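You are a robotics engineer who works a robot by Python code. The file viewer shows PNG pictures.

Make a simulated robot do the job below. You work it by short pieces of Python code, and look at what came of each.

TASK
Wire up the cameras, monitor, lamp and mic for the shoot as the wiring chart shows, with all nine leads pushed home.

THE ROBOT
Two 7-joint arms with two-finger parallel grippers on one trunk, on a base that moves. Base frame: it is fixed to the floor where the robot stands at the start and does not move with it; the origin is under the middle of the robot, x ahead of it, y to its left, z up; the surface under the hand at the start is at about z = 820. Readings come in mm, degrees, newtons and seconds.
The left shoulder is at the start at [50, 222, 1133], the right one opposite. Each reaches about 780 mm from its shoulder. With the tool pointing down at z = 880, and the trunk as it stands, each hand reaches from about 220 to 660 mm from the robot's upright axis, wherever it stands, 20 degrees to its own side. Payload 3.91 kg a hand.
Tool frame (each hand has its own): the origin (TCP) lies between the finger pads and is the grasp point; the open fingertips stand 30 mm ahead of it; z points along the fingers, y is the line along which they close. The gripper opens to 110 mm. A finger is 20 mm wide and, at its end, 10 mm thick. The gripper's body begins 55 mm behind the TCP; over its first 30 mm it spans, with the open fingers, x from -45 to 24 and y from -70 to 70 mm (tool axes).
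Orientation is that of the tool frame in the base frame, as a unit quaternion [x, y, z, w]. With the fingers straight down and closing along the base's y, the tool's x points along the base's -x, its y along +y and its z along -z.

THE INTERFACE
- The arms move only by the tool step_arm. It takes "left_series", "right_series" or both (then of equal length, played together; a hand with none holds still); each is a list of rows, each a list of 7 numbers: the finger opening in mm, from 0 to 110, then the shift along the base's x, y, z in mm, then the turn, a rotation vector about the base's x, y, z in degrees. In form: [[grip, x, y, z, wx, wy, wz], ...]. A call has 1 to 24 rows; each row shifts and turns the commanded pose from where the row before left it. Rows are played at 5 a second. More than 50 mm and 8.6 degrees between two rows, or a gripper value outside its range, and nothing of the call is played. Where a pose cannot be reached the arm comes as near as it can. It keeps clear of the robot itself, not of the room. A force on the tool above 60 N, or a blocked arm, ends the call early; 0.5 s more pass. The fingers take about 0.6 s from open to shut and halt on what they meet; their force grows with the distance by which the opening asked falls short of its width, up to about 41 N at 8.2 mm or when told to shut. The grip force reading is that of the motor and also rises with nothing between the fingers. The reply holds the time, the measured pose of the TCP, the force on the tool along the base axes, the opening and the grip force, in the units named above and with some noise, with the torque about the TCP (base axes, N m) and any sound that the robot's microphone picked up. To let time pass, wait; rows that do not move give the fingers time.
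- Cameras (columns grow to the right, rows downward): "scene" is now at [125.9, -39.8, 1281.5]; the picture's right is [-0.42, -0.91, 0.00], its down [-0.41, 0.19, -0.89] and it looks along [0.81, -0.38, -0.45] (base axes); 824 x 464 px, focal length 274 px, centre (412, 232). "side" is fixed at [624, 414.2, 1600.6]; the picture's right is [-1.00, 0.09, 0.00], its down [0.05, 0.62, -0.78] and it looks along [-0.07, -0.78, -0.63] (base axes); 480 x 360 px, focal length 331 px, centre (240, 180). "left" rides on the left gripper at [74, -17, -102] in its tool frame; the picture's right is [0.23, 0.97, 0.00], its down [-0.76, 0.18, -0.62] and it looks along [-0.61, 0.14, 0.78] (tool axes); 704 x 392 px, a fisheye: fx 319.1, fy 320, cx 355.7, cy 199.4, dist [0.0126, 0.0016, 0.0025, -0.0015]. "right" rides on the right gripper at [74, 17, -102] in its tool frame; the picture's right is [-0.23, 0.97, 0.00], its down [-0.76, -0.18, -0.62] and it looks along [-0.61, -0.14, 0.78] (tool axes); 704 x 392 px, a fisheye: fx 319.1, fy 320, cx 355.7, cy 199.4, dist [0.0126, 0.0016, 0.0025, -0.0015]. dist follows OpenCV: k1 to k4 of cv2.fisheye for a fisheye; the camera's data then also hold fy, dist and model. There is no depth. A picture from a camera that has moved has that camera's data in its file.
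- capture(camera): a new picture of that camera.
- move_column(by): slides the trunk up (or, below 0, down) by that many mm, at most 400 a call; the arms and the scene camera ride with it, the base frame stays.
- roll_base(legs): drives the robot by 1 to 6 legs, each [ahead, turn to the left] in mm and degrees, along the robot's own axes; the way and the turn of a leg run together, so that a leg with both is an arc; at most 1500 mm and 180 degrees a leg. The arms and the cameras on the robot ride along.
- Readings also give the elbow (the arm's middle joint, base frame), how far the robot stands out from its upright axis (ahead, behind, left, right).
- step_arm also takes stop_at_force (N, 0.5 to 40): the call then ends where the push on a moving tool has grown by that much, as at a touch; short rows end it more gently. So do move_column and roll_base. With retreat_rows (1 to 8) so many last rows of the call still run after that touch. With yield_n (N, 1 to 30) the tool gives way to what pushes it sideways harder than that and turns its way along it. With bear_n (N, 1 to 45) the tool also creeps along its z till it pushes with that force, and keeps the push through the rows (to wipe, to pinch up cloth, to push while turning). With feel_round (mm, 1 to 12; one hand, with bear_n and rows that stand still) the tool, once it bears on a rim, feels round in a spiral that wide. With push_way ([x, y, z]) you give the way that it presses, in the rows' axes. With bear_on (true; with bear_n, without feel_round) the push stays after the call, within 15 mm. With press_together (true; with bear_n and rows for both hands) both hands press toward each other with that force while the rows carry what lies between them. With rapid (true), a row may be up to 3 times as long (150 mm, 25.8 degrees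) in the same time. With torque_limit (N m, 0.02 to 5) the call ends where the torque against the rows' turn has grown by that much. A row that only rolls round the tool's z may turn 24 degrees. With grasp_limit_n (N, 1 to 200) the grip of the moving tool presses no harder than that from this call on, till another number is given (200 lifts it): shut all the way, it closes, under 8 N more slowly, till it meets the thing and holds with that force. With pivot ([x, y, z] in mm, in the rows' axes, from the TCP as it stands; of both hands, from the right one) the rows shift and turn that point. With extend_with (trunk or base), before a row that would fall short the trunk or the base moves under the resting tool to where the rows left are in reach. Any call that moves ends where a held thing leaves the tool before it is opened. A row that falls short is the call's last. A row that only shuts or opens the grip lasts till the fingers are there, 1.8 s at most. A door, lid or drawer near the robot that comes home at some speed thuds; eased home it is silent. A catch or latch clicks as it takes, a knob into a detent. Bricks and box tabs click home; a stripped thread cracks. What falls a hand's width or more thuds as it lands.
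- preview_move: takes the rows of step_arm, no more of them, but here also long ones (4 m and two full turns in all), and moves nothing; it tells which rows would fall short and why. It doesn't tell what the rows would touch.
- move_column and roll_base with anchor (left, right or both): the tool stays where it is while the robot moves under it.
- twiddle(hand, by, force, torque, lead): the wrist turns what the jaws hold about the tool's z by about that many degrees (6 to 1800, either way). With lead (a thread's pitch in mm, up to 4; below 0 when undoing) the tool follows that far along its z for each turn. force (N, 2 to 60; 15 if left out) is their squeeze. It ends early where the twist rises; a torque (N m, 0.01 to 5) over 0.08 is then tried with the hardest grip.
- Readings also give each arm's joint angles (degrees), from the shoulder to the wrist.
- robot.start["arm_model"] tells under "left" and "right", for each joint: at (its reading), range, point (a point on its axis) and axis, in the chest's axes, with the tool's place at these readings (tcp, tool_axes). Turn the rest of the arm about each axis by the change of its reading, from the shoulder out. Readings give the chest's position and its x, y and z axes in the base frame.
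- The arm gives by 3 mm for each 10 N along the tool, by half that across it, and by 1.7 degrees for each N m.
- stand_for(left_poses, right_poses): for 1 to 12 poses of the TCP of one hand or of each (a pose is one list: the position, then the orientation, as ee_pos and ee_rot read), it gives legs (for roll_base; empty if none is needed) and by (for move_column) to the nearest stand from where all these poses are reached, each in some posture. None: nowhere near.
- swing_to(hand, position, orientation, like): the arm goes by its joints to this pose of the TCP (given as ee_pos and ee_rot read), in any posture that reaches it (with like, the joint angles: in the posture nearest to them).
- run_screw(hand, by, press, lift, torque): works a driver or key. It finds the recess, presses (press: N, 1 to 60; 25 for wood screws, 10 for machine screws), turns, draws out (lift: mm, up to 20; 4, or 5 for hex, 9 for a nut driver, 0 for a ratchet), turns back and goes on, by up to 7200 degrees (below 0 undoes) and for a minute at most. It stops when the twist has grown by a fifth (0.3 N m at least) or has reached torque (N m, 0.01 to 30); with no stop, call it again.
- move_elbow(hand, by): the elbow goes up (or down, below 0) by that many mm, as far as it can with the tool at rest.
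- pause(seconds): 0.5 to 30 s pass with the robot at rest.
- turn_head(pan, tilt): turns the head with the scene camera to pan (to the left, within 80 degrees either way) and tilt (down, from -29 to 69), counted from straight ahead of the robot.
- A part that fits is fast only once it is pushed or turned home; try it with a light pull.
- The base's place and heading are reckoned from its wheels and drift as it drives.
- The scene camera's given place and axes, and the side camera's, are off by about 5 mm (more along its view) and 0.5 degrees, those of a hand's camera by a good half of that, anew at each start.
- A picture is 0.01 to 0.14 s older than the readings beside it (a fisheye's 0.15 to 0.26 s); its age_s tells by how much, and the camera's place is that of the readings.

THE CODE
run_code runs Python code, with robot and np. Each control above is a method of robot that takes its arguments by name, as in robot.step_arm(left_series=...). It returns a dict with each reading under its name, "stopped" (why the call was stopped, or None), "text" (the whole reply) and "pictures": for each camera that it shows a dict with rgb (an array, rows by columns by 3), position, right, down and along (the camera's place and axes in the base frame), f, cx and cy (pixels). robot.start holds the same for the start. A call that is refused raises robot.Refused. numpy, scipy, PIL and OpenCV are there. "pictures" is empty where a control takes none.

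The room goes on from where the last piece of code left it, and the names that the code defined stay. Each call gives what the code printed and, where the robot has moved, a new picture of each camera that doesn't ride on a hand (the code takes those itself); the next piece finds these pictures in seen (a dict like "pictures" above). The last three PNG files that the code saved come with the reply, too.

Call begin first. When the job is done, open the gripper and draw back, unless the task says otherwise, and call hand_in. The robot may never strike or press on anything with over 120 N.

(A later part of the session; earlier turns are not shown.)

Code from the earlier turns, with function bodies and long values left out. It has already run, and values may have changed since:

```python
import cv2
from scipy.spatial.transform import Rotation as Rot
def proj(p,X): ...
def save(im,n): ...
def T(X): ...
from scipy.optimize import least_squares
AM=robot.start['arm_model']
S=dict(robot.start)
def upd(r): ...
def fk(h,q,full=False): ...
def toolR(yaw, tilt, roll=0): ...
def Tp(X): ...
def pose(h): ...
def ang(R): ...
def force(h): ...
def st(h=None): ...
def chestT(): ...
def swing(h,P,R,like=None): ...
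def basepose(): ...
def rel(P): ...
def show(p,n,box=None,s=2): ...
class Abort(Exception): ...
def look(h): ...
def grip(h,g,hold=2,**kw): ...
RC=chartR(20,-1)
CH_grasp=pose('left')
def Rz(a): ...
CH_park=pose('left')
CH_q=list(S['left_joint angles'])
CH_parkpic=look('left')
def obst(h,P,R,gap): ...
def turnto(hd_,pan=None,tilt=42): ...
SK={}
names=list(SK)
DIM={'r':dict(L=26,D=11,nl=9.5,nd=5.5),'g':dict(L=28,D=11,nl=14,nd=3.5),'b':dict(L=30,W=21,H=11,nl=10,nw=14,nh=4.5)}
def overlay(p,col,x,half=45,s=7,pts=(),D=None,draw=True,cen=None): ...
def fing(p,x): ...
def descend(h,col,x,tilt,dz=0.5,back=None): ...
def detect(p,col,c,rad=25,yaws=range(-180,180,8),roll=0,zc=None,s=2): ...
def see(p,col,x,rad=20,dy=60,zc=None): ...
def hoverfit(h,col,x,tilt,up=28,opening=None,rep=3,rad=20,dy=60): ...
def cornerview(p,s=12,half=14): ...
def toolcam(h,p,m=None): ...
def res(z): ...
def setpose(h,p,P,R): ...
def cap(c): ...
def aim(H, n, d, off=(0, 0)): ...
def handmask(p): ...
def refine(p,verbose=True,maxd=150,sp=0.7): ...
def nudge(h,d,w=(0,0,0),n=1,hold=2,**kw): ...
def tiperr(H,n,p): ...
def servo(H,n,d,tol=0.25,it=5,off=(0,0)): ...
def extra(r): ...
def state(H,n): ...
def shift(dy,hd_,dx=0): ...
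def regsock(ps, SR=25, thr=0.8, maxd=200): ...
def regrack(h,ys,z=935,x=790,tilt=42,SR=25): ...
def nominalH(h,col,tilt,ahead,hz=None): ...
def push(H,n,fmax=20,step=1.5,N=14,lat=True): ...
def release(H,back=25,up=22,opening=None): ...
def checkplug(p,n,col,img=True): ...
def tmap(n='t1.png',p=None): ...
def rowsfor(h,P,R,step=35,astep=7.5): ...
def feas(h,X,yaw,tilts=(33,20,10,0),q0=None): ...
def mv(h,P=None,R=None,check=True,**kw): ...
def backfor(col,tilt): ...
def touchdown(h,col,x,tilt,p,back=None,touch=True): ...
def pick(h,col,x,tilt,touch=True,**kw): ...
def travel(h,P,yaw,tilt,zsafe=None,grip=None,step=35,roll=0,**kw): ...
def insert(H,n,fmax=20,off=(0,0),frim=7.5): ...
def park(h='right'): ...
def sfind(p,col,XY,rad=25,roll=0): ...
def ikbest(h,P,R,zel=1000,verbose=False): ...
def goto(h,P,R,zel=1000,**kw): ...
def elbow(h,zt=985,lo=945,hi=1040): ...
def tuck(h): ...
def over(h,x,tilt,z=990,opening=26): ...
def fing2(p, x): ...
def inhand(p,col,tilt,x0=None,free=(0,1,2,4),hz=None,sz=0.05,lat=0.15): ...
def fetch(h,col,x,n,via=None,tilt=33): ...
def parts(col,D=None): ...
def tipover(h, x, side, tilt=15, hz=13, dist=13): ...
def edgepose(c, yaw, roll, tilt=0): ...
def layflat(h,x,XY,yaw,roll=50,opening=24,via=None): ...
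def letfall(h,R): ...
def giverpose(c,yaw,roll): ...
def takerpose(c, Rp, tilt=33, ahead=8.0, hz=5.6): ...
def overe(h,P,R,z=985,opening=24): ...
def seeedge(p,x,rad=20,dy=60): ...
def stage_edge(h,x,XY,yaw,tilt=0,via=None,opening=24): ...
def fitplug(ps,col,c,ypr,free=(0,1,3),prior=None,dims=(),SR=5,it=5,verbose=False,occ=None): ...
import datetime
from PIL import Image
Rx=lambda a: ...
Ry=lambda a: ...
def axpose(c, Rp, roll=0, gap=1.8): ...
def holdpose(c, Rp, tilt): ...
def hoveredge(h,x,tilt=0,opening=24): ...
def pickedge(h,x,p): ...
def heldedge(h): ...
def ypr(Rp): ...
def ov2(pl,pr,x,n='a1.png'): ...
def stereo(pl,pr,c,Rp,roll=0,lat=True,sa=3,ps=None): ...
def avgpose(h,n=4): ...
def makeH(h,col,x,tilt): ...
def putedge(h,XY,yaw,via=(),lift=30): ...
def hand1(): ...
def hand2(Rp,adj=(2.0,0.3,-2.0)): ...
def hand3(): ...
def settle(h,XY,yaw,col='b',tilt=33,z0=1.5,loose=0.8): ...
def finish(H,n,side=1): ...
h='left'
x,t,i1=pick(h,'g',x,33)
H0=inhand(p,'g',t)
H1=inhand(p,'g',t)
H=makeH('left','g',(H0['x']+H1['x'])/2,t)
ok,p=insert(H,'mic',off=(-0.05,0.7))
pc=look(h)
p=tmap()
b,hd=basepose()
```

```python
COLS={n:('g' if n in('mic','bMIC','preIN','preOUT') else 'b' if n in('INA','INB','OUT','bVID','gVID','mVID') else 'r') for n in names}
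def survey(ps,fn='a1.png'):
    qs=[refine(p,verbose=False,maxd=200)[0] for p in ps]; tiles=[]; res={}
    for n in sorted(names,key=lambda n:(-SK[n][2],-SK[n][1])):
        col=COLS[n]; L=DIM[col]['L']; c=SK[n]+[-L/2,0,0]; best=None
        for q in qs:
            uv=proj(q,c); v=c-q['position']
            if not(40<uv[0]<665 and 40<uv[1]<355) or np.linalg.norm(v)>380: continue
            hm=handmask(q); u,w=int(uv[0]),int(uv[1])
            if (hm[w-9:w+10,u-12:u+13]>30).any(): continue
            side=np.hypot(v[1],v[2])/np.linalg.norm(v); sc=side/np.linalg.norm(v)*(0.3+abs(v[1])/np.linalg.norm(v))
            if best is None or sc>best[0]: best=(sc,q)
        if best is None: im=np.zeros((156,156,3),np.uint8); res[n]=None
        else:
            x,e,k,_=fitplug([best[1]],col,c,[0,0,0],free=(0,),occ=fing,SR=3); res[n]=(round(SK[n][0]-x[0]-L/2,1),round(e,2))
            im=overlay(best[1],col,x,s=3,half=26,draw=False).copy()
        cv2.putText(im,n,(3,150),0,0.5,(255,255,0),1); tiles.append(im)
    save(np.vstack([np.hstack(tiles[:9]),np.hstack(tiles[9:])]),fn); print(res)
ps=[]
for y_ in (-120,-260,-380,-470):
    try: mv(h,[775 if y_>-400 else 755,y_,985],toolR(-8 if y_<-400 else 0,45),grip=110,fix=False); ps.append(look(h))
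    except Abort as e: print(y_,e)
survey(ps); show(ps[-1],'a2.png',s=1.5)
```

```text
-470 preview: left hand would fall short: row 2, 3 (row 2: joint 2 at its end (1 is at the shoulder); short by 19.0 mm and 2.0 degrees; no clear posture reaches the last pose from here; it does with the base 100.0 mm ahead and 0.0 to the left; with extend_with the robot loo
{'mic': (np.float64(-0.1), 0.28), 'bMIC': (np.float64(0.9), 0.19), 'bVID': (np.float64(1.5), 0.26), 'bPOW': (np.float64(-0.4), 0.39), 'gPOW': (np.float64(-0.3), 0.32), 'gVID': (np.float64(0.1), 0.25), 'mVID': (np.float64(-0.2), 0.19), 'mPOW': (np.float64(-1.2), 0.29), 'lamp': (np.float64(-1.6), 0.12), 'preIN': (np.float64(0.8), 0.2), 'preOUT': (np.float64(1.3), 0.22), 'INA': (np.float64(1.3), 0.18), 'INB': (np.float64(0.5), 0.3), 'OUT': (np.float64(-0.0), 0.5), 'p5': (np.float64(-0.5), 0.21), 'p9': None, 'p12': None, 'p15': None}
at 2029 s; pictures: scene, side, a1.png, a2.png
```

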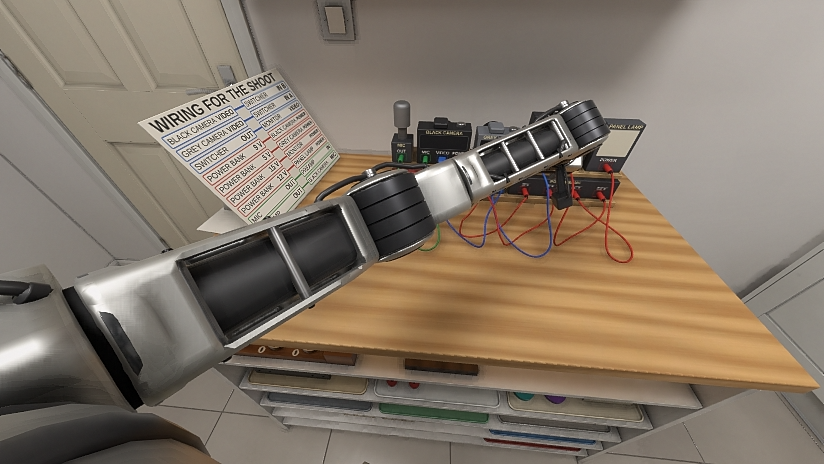

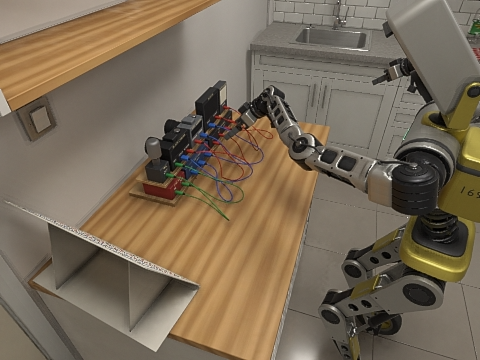

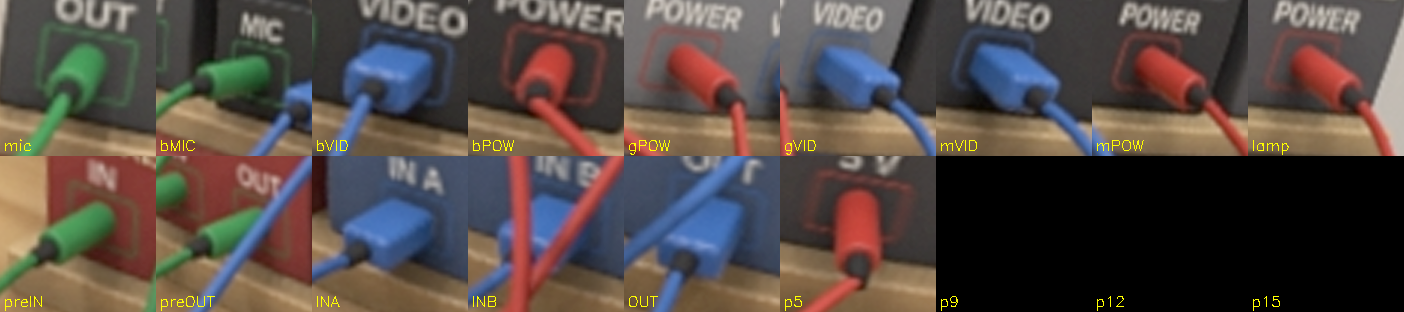

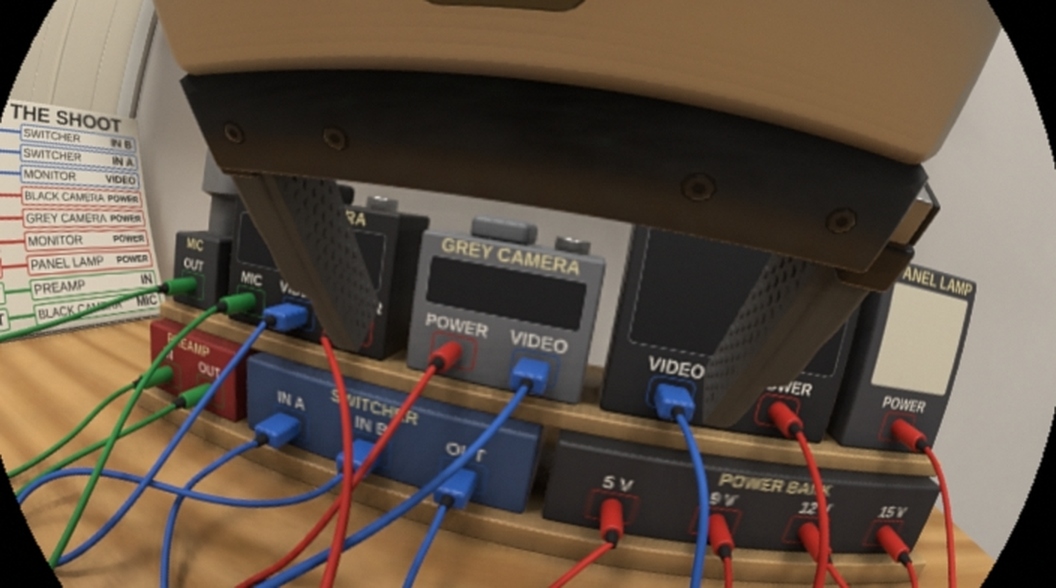

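```python
Pp,Rpk=CH_park
mv(h,[680,-220,1050],toolR(0,45),grip=36,fix=False); elbow(h)
mv(h,[600,0,1060],toolR(-10,45),fix=False); elbow(h); st(h)
P1=Pp-180*Rpk[:,2]
def iknear(h,P,R,q0):
    c,C=chestT(); rg=np.array(AM[h]['range']); Pc=C.T@(np.array(P,float)-c); Rc=C.T@R; q0=np.array(q0,float)
    def f(q):
        p,r,pt=fk(h,q,True); return np.r_[p-Pc,np.degrees(Rot.from_matrix(r@Rc.T).as_rotvec())*3,0.01*(q-q0),0.004*(pt[3][2]+c[2]-1020)]
    s=least_squares(f,np.clip(q0,rg[:,0]+3,rg[:,1]-3),bounds=(rg[:,0]+2,rg[:,1]-2),max_nfev=60); return s.x,np.linalg.norm(s.fun[:6])
print(iknear(h,Pp,Rpk,CH_q),iknear(h,P1,Rpk,CH_q),ang(Rpk))
q=CH_q
for P_,th in (((694,272,1060),80),((600,300,1080),72),((530,280,1090),45),((520,150,1090),25),((540,0,1090),10),((560,-120,1080),3),((565,-227,1040),0),((565,-227,970),0),((715,-227,970),0)):
    q,e=iknear(h,P_,Rz(th)@RC,q); print(P_,th,q.round(),round(e,1))
```

```text
left P [ 598.83   -0.8  1061.8 ] ytr [-10.07  45.32  -0.09] F [-1.18  0.68 -0.2 ] gap 35.6 gf 0.0 q [27, 50, 0, 141, 46, -107, 41] elb [395. 214. 986.]
(array([-24.75,  52.6 ,  41.13,  90.57, 100.84, -36.81, -15.  ]), np.float64(0.0009238134738260383)) (array([-45.48,  34.63,  76.66, 104.79, 110.41, -58.39, -19.47]), np.float64(0.001472415330094333)) [ -7.45  70.56 -29.98]
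(694, 272, 1060) 80 [-24.  58.  51.  96.  92. -46.   1.] 0.0
(600, 300, 1080) 72 [-33.  50.  72.  98. 106. -66. -11.] 0.0
(530, 280, 1090) 45 [-33.  52.  78.  89. 124. -94. -27.] 0.0
(520, 150, 1090) 25 [-34.  53.  66. 106. 134. -89. -26.] 0.0
(540, 0, 1090) 10 [-19.  66.  35. 117. 136. -70. -26.] 0.0
(560, -120, 1080) 3 [ 24.  55.  -8. 116. 119. -67. -14.] 0.0
(565, -227, 1040) 0 [ 38.  43. -32. 111. 106. -58. -12.] 0.0
(565, -227, 970) 0 [ 33.  45. -40. 107. 111. -51. -25.] 0.0
(715, -227, 970) 0 [ 53.  29. -41.  62. 117. -70. -44.] 0.0
at 2033 s; pictures: scene, side
```

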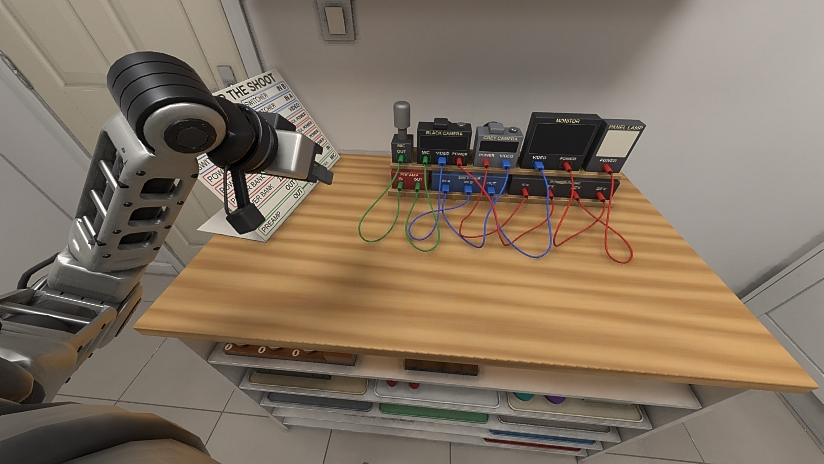

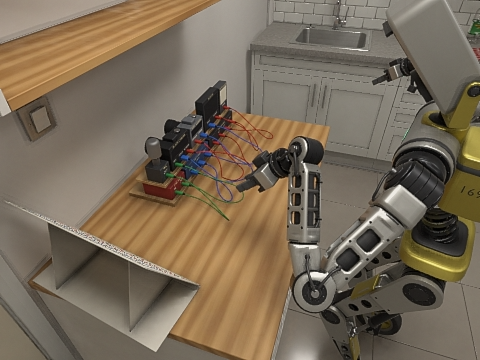

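```python
q1,_=iknear(h,P1,Rpk,CH_q); q0=np.array(S[h+'_joint angles']); c,C=chestT(); dm=1e9
for t_ in np.linspace(0,1,11):
    p_,r_,pt=fk(h,q0+(q1-q0)*t_,True); P_=C@p_+c; d=obst(h,P_,C@r_,36); dm=min(dm,min(d.values()))
print('min clearance',dm); assert dm>40
swing(h,P1,Rpk,q1); st(h)
mv(h,Pp-75*Rpk[:,2],Rpk,grip=36,fix=False,step=15,mino=-20); st(h)
p=look(h); print(p['P'],CH_parkpic['P'],np.degrees(Rot.from_matrix(p['R']@CH_parkpic['R'].T).as_rotvec()))
a=CH_parkpic['rgb'][::-1,::-1]; b_=p['rgb'][::-1,::-1]; save(np.vstack([a,b_]),'a1.png')
g=lambda i:cv2.cvtColor(np.ascontiguousarray(i),cv2.COLOR_RGB2GRAY)
Image.fromarray(np.dstack([g(a),g(b_),g(b_)])).resize((1408,784)).save('a2.png')
```

```text
min clearance 84.803787654059
left P [ 530.05  323.2  1023.5 ] ytr [ -7.56  70.79 -29.76] F [-0.27 -0.12 -0.8 ] gap 35.6 gf 0.0 q [-25, 133, -80, 105, 94, 89, 58] elb [ 374.  216. 1318.]
left P [625.58 294.88 991.4 ] ytr [ -7.33  70.38 -30.09] F [-0.28  0.86  0.3 ] gap 35.6 gf 0.0 q [-31, 131, -58, 99, 100, 72, 58] elb [ 393.  219. 1296.]
[625.22 294.66 991.47] [627.77 294.23 989.3 ] [-0.27 -0.6  -0.13]
at 2041 s; pictures: scene, side, a1.png, a2.png
```

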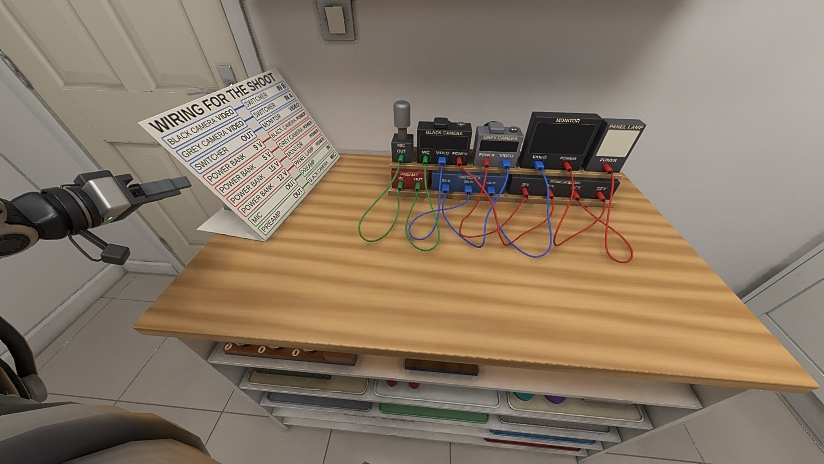

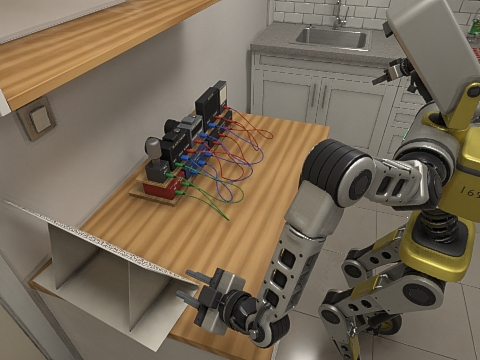

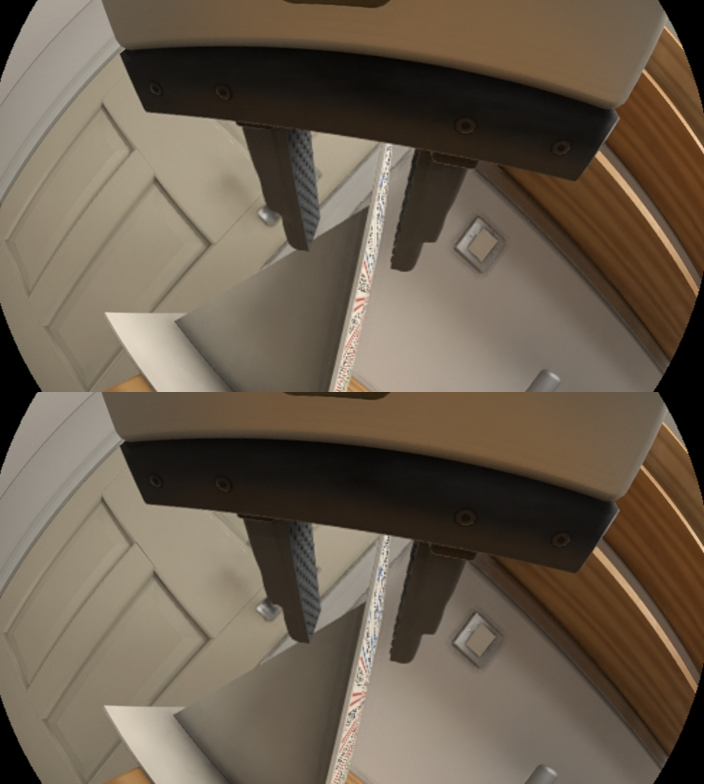

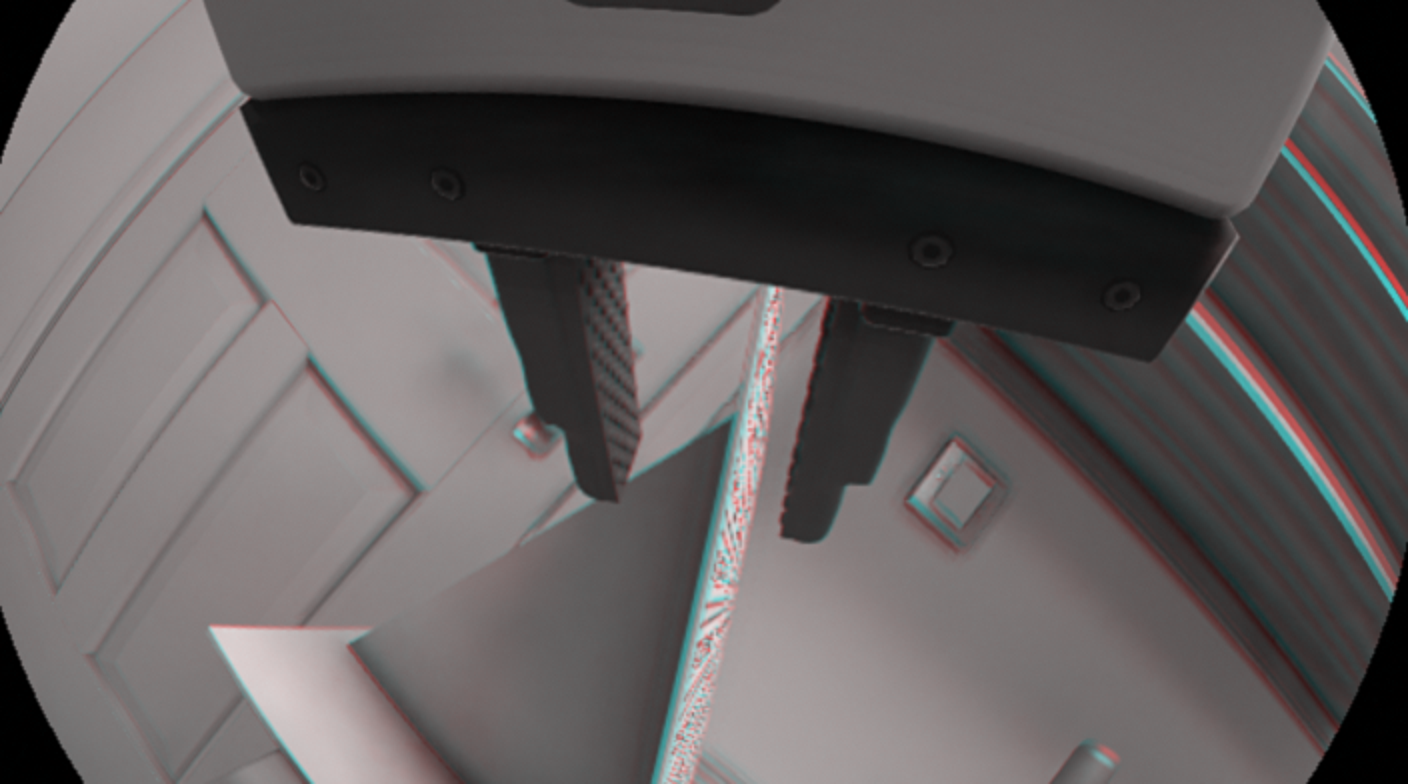

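```python
mv(h,P1,Rpk,fix=False,mino=-20)
for k in range(3):
    r=robot.move_elbow(hand=h,by=-130); upd(r); st(h)
```

```text
left P [ 530.91  324.46 1023.4 ] ytr [ -7.34  70.47 -30.05] F [-0.59 -0.15 -0.2 ] gap 35.6 gf 0.0 q [76, 134, -102, 105, 10, 33, 104] elb [ 111.  281. 1190.]
left P [ 530.55  324.52 1023.1 ] ytr [ -7.34  70.47 -30.05] F [0.1  0.26 0.1 ] gap 35.6 gf 0.0 q [112, 141, -105, 105, -47, 42, 148] elb [  93.  263. 1063.]
left P [ 530.83  324.64 1023.4 ] ytr [ -7.3   70.64 -30.08] F [ 0.27  1.11 -0.3 ] gap 35.6 gf 0.0 q [140, 146, -103, 105, -74, 63, 162] elb [136. 228. 963.]
at 2048 s; pictures: scene, side
```

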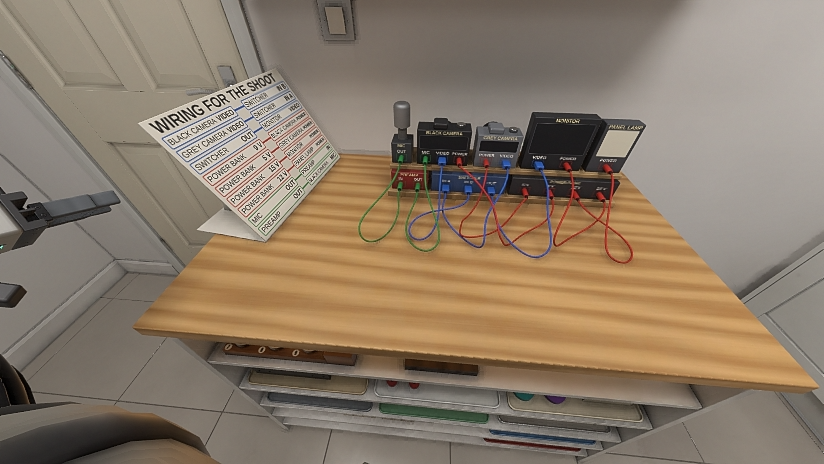

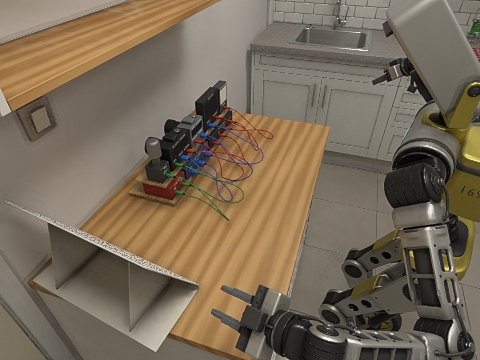

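```python
r=robot.move_elbow(hand=h,by=150); upd(r); st(h)
mv(h,[490,260,1160],Rz(-20)@Rpk,fix=False); st(h)
Pq=np.array([560,-170,1160.]); Rq=toolR(-40,45)
goto(h,Pq,Rq); st(h)
```

```text
left P [ 530.95  324.37 1023.3 ] ytr [ -7.43  70.48 -29.98] F [0.  0.  0.8] gap 35.6 gf 0.0 q [98, 138, -104, 105, -27, 35, 133] elb [  92.  272. 1115.]
left P [ 489.87  259.29 1156.4 ] ytr [-27.45  70.28 -30.1 ] F [-0.5  -0.11  0.7 ] gap 35.6 gf 0.0 q [86, 140, -77, 108, -20, 60, 144] elb [  79.  271. 1160.]
left P [ 559.83 -169.82 1159.9 ] ytr [-39.82  44.82   0.13] F [ 0.36 -0.06 -0.8 ] gap 35.6 gf 0.0 q [99, 52, -64, 129, 79, -85, 53] elb [ 482.  179. 1183.]
at 2055 s; pictures: scene, side
```

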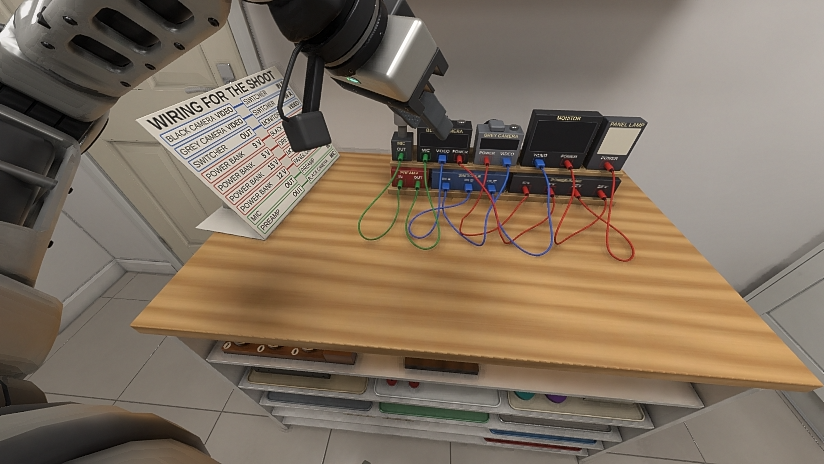

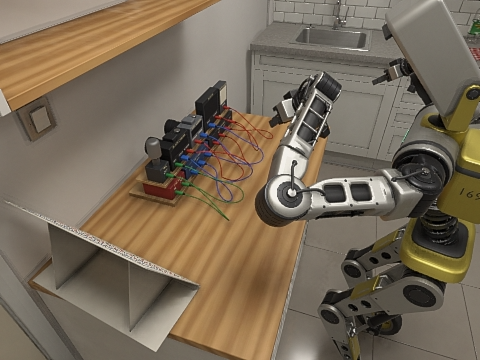

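```python
def elb2(h,zt=985):
    for k in range(3):
        z=S[h+'_elbow'][2]
        if z<zt+25: break
        r=robot.move_elbow(hand=h,by=float(max(-120,zt-z))); upd(r)
        if z-S[h+'_elbow'][2]<8: break
elb2(h); st(h)
for P_,th in (((565,-200,1080),0),((555,-100,1080),5),((540,0,1080),12),((530,80,1080),20),((525,160,1080),28),((530,270,1080),45),((530,310,1060),65)):
    mv(h,P_,Rz(th)@RC,fix=False,step=25); elb2(h); print(P_,th,np.round(S[h+'_joint angles']),Tp(S[h+'_elbow']).round())
mv(h,P1,Rpk,fix=False,step=20); elb2(h); st(h)
```

```text
left P [ 560.19 -169.65 1160.  ] ytr [-39.9   44.94  -0.04] F [ 0.39 -0.37 -0.5 ] gap 35.6 gf 0.1 q [69, 30, -28, 129, 63, -115, 43] elb [ 513.   89. 1068.]
(565, -200, 1080) 0 [ 34.  31. -11. 113.  99. -78.  -4.] [427. 119. 943.]
(555, -100, 1080) 5 [ 19.  42.   8. 119. 109. -82.  -6.] [378. 184. 941.]
(540, 0, 1080) 12 [  4.  44.  32. 118. 117. -90. -10.] [320. 217. 939.]
(530, 80, 1080) 20 [ -4.  42.  50. 114. 119. -98. -12.] [284. 224. 935.]
(525, 160, 1080) 28 [ -13.   46.   63.  105.  122. -101.  -17.] [255. 244. 954.]
(530, 270, 1080) 45 [ -20.   49.   76.   91.  116. -101.  -21.] [241. 259. 970.]
(530, 310, 1060) 65 [-23.  41.  82.  98. 104. -89. -17.] [211. 239. 946.]
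left P [ 530.61  324.88 1022.  ] ytr [ -7.53  70.49 -29.91] F [-0.63 -0.06  0.3 ] gap 35.6 gf 0.1 q [-22, 31, 81, 105, 93, -79, -14] elb [194. 205. 920.]
at 2068 s; pictures: scene, side
```

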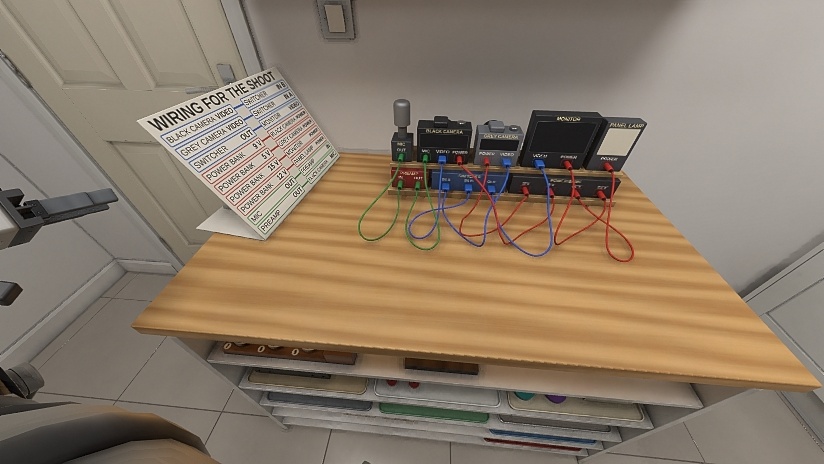

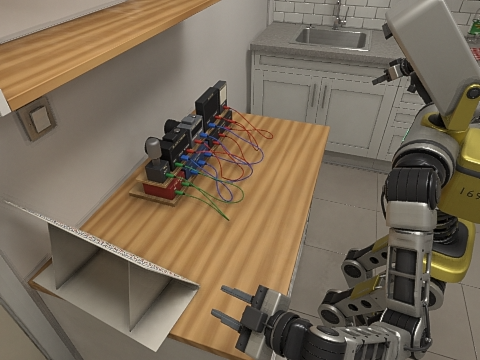

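```python
CHPARK=False
mv(h,Pp-75*Rpk[:,2],Rpk,grip=36,fix=False,step=15); p=look(h); b_=p['rgb'][::-1,::-1]
Image.fromarray(np.dstack([g(a),g(b_),g(b_)])).crop((200,100,520,392)).resize((960,876)).save('a2.png')
r=mv(h,Pp,Rpk,step=8,hold=2,fix=False,stop_at_force=3); print(r['stopped']); st(h)
show(look(h),'a1.png',s=1.5)
```

```text
None
left P [693.84 270.68 971.3 ] ytr [ -7.28  70.58 -30.27] F [-0.81 -0.14 -0.3 ] gap 35.6 gf 0.1 q [-4, 38, 48, 91, 79, -59, -14] elb [283. 203. 915.]
at 2074 s; pictures: scene, side, a2.png, a1.png
```

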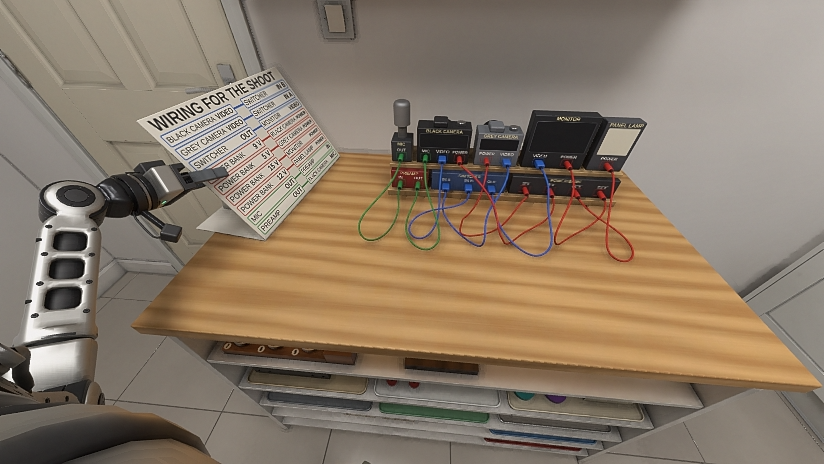

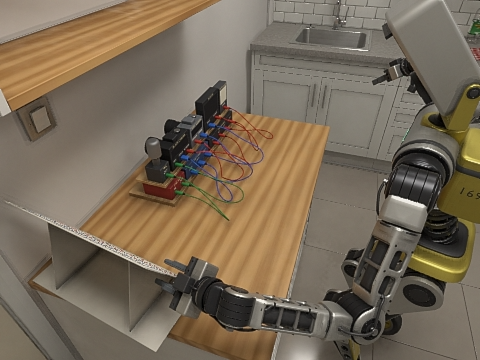

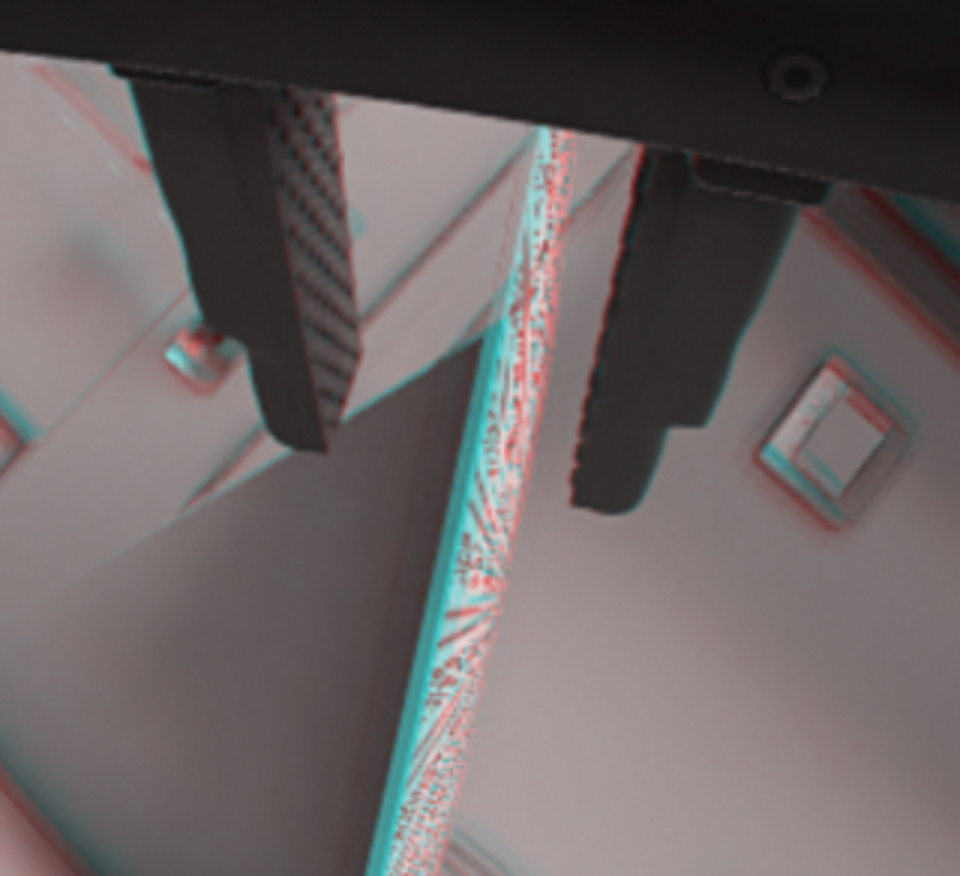

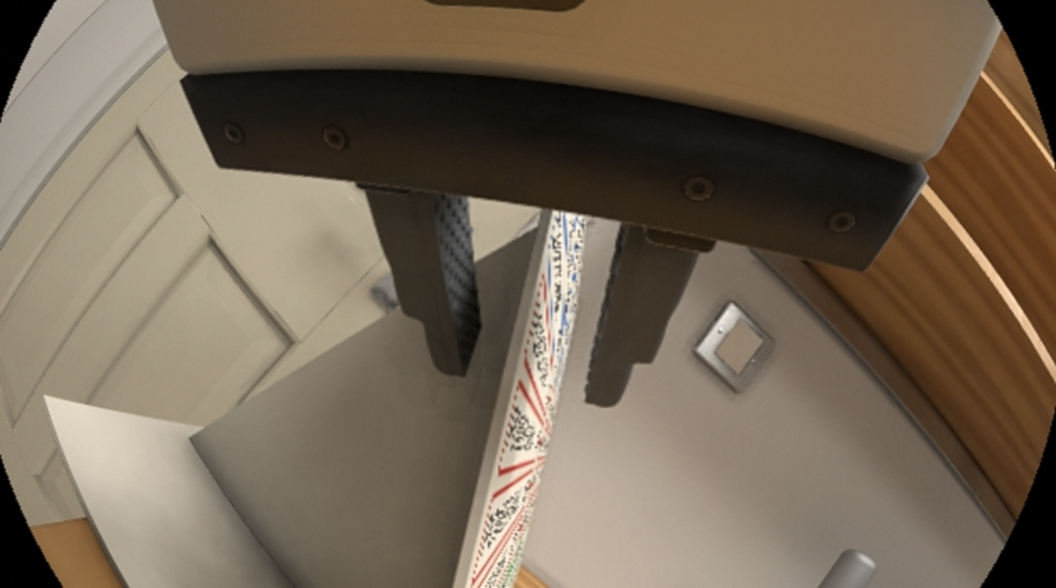

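```python
nudge(h,2.8*Rpk[:,1],n=2,hold=1)
grip(h,14,hold=1); grip(h,7,hold=1); grip(h,0,hold=3); st(h); print(T(S[h+'_moment']))
CH_g2=pose(h)
for dz in (3,5,10):
    nudge(h,[0,0,dz],n=2,hold=3); print(pose(h)[0],force(h),T(S[h+'_moment']),S[h+'_finger_gap'])
p_l=look(h); show(p_l,'a1.png',s=1.2); show(cap('scene'),'a2.png',box=(120,50,400,260),s=3.5)
```

```text
left P [694.72 273.37 970.1 ] ytr [ -7.79  70.83 -30.05] F [0.73 0.33 1.2 ] gap 2.7 gf 40.8 q [-3, 38, 48, 90, 80, -59, -15] elb [284. 202. 919.]
[ 0.02 -0.02  0.  ]
[695.48 274.59 971.5 ] [ 1.06 -0.4  -1.6 ] [ 0.09  0.01 -0.01] 2.7
[694.96 273.81 976.6 ] [-0.05 -0.13 -2.6 ] [ 0.09  0.39 -0.02] 2.7
[694.09 273.31 986.3 ] [-0.61  0.38 -2.8 ] [0.07 0.53 0.  ] 2.7
at 2082 s; pictures: scene, side, a1.png, a2.png
```

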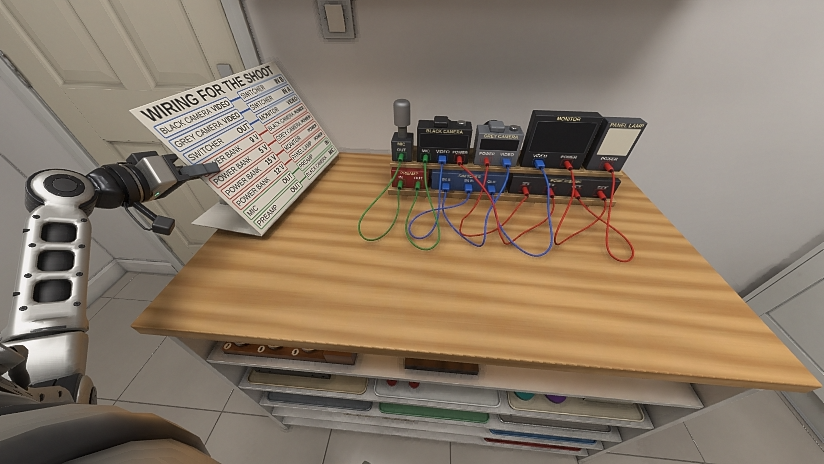

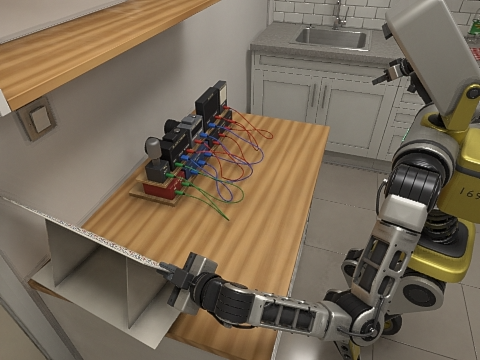

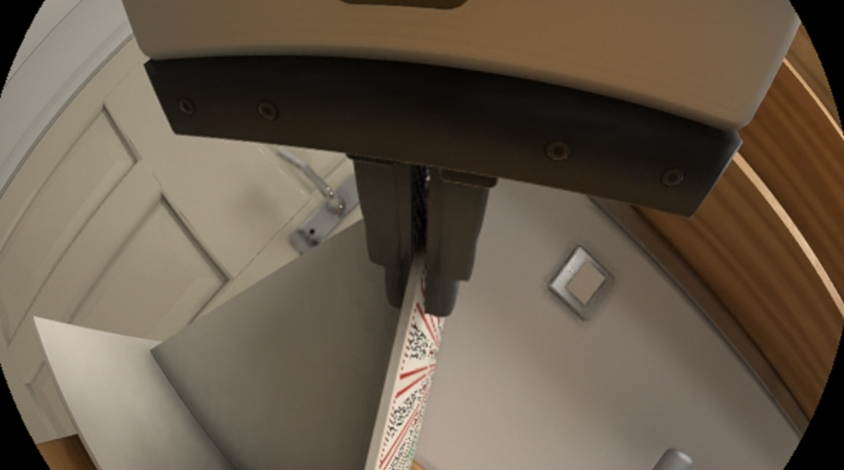

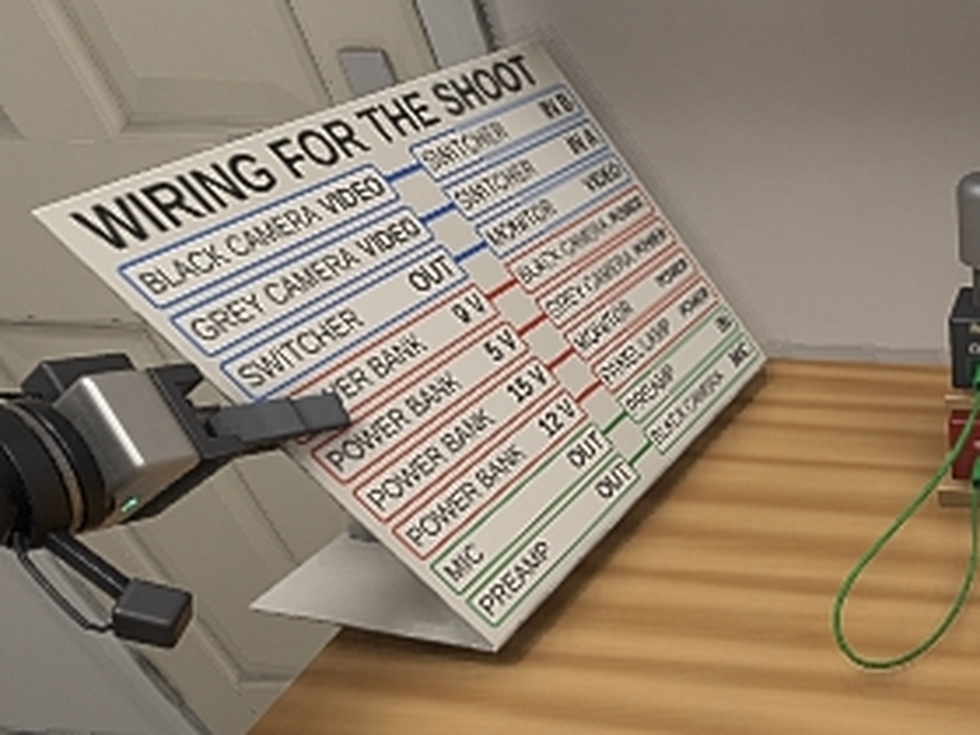

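```python
P0g,R0g=CH_grasp
FL=np.array([643,-221,820.]); FR=np.array([666,-637,820.]); ub=np.array([.998,.055,0])
pts=[]
for s_ in np.linspace(0,1,15):
    f=FL+(FR-FL)*s_; pts+=[f,f+95*ub,f+190*ub,f+76*ub+[0,0,132],f+153*ub+[0,0,265],f+160*ub+[0,0,120]]
CHL=(np.array(pts)-P0g)@RC   # in tool axes
def chartclear(P,R):
    W=CHL@R.T+P; W=W-[0,0,12]*(np.linalg.norm(W[:,:2]-P[:2],axis=1)/420)[:,None]
    def box(lo,hi): q=np.maximum(np.maximum(np.array(lo)-W,W-np.array(hi)),0); return np.linalg.norm(q,axis=1).min()
    cab=min(box([x_,-665,820],[1100,0,min(935,935-(865-x_-20)*0.5)]) for x_ in range(670,880,20))
    return dict(wall=round(1115-W[:,0].max()),rack=round(box([915,-740,820],[1100,-65,1075])),cable=round(cab),front=round(W[:,0].min()),ymin=round(W[:,1].min()))
PATH=[((690,274,1005),80),((630,290,1060),78),((560,290,1085),64),((520,250,1090),46),((515,170,1090),30),((525,80,1090),18),((540,-20,1090),9),((555,-120,1080),2),((560,-225,1040),-3),((560,-225,1000),-3)]
prev=(np.array([694,273,986.]),80)
for P_,th in PATH:
    ds=[chartclear(prev[0]+(np.array(P_)-prev[0])*t_,Rz(prev[1]+(th-prev[1])*t_)@RC) for t_ in np.linspace(0.1,1,6)]
    print(P_,th,{k:min(d[k] for d in ds) for k in ds[0]}); prev=(np.array(P_,float),th)
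st('right')
```

```text
(690, 274, 1005) 80 {'wall': 6, 'rack': 201, 'cable': 136, 'front': 669, 'ymin': 136}
(630, 290, 1060) 78 {'wall': 15, 'rack': 202, 'cable': 137, 'front': 606, 'ymin': 137}
(560, 290, 1085) 64 {'wall': 74, 'rack': 116, 'cable': 50, 'front': 515, 'ymin': 50}
(520, 250, 1090) 46 {'wall': 148, 'rack': 88, 'cable': 0, 'front': 453, 'ymin': -83}
(515, 170, 1090) 30 {'wall': 228, 'rack': 66, 'cable': 0, 'front': 434, 'ymin': -219}
(525, 80, 1090) 18 {'wall': 299, 'rack': 99, 'cable': 11, 'front': 434, 'ymin': -331}
(540, -20, 1090) 9 {'wall': 354, 'rack': 154, 'cable': 32, 'front': 438, 'ymin': -436}
(555, -120, 1080) 2 {'wall': 395, 'rack': 195, 'cable': 50, 'front': 451, 'ymin': -532}
(560, -225, 1040) -3 {'wall': 427, 'rack': 227, 'cable': 32, 'front': 465, 'ymin': -631}
(560, -225, 1000) -3 {'wall': 454, 'rack': 254, 'cable': 9, 'front': 470, 'ymin': -631}
right P [ 291.6  -768.84 1079.5 ] ytr [-34.85  50.14   0.08] F [ 0.18 -1.13 -0.8 ] gap 30.6 gf 0.2 q [-66, 54, 91, 130, 72, -68, 24] elb [ -81. -627. 1080.]
at 2082 s; pictures: none, as the robot has not moved
```

```python
PATH=[((688,274,1005),80),((630,290,1070),78),((555,295,1110),64),((515,260,1115),46),((510,180,1115),30),((520,85,1112),18)]
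def carry(P_,th,step=12,sf=4):
    r=mv(h,P_,Rz(th)@RC,fix=False,step=step,astep=3,stop_at_force=sf,hold=2)
    print(P_,th,r['stopped'],'F',force(h),'M',T(S[h+'_moment']),'gap',S[h+'_finger_gap'],np.round(S[h+'_joint angles']),Tp(S[h+'_elbow']).round())
    if r['stopped'] or S[h+'_finger_gap']<2: raise Abort('carry')
    elb2(h,1000)
for P_,th in PATH: carry(P_,th)
show(look(h),'a1.png',s=1.2)
```

```text
(688, 274, 1005) 80 None F [-0.38  0.6  -2.7 ] M [0.02 0.54 0.01] gap 2.7 [ -4.  41.  50.  94.  78. -62.  -8.] [287. 216. 930.]
(630, 290, 1070) 78 None F [ 0.44 -0.24 -2.7 ] M [ 0.07  0.55 -0.03] gap 2.7 [-10.  44.  64. 102.  84. -73.  -3.] [263. 235. 946.]
(555, 295, 1110) 64 None F [-0.    0.98 -2.4 ] M [0.22 0.53 0.02] gap 2.7 [-13.  48.  78.  98. 100. -93.  -8.] [256. 252. 959.]
(515, 260, 1115) 46 None F [ 0.01  0.22 -2.6 ] M [0.38 0.41 0.01] gap 2.7 [ -18.   50.   81.   96.  116. -102.  -13.] [244. 259. 973.]
(510, 180, 1115) 30 None F [ 0.73 -0.66 -2.3 ] M [0.43 0.3  0.03] gap 2.7 [-20.  50.  71. 104. 127. -99. -15.] [244. 261. 978.]
(520, 85, 1112) 18 None F [-0.79  0.3  -2.8 ] M [0.51 0.19 0.  ] gap 2.7 [-15.  53.  55. 113. 130. -90. -14.] [266. 264. 981.]
at 2103 s; pictures: scene, side, a1.png
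```

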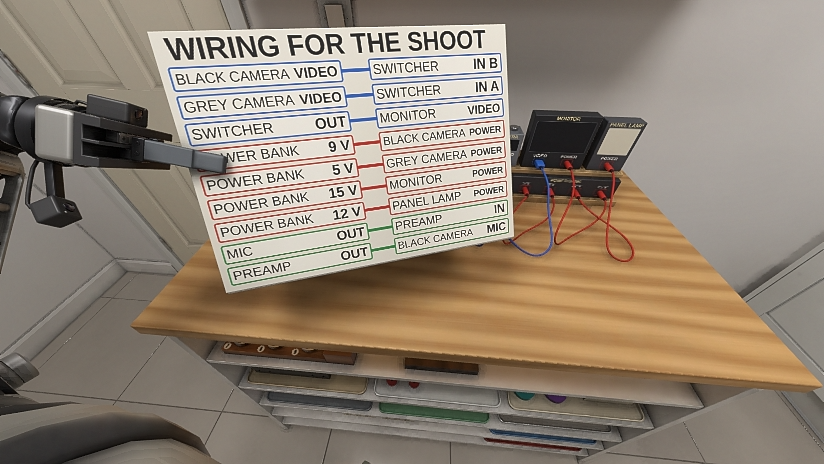

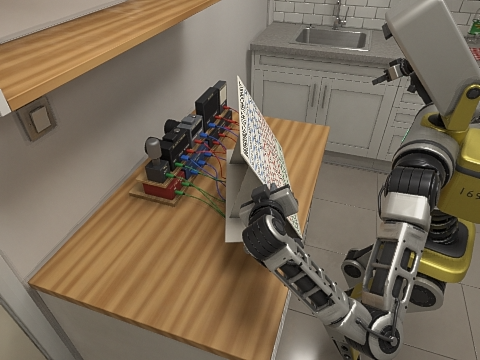

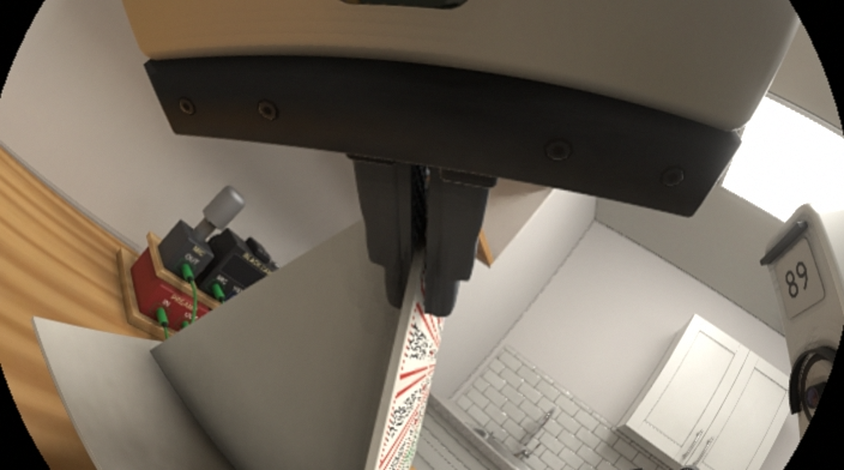

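```python
for P_,th in [((538,-20,1105),9),((553,-120,1085),2),((558,-226,1045),-3),((558,-226,990),-3)]: carry(P_,th)
show(look(h),'a1.png',s=1.2); show(cap('side'),'a2.png',box=(130,70,350,270),s=4.5)
```

```text
(538, -20, 1105) 9 None F [-0.05 -0.13 -1.8 ] M [0.55 0.1  0.01] gap 2.7 [ -5.  63.  28. 119. 132. -73. -17.] [ 310.  276. 1018.]
(553, -120, 1085) 2 None F [-0.19 -0.31 -2.8 ] M [0.54 0.06 0.02] gap 2.7 [ 28.  62. -14. 118. 126. -62. -16.] [ 383.  250. 1023.]
(558, -226, 1045) -3 None F [ 1.5  -0.42 -2.5 ] M [ 0.55 -0.02  0.02] gap 2.7 [ 40.  44. -34. 111. 111. -59. -14.] [435. 169. 984.]
(558, -226, 990) -3 None F [ 0.02 -0.54 -3.5 ] M [ 0.55 -0.01 -0.02] gap 2.7 [ 33.  43. -34. 108. 110. -58. -22.] [418. 164. 963.]
at 2121 s; pictures: scene, side, a1.png, a2.png
```

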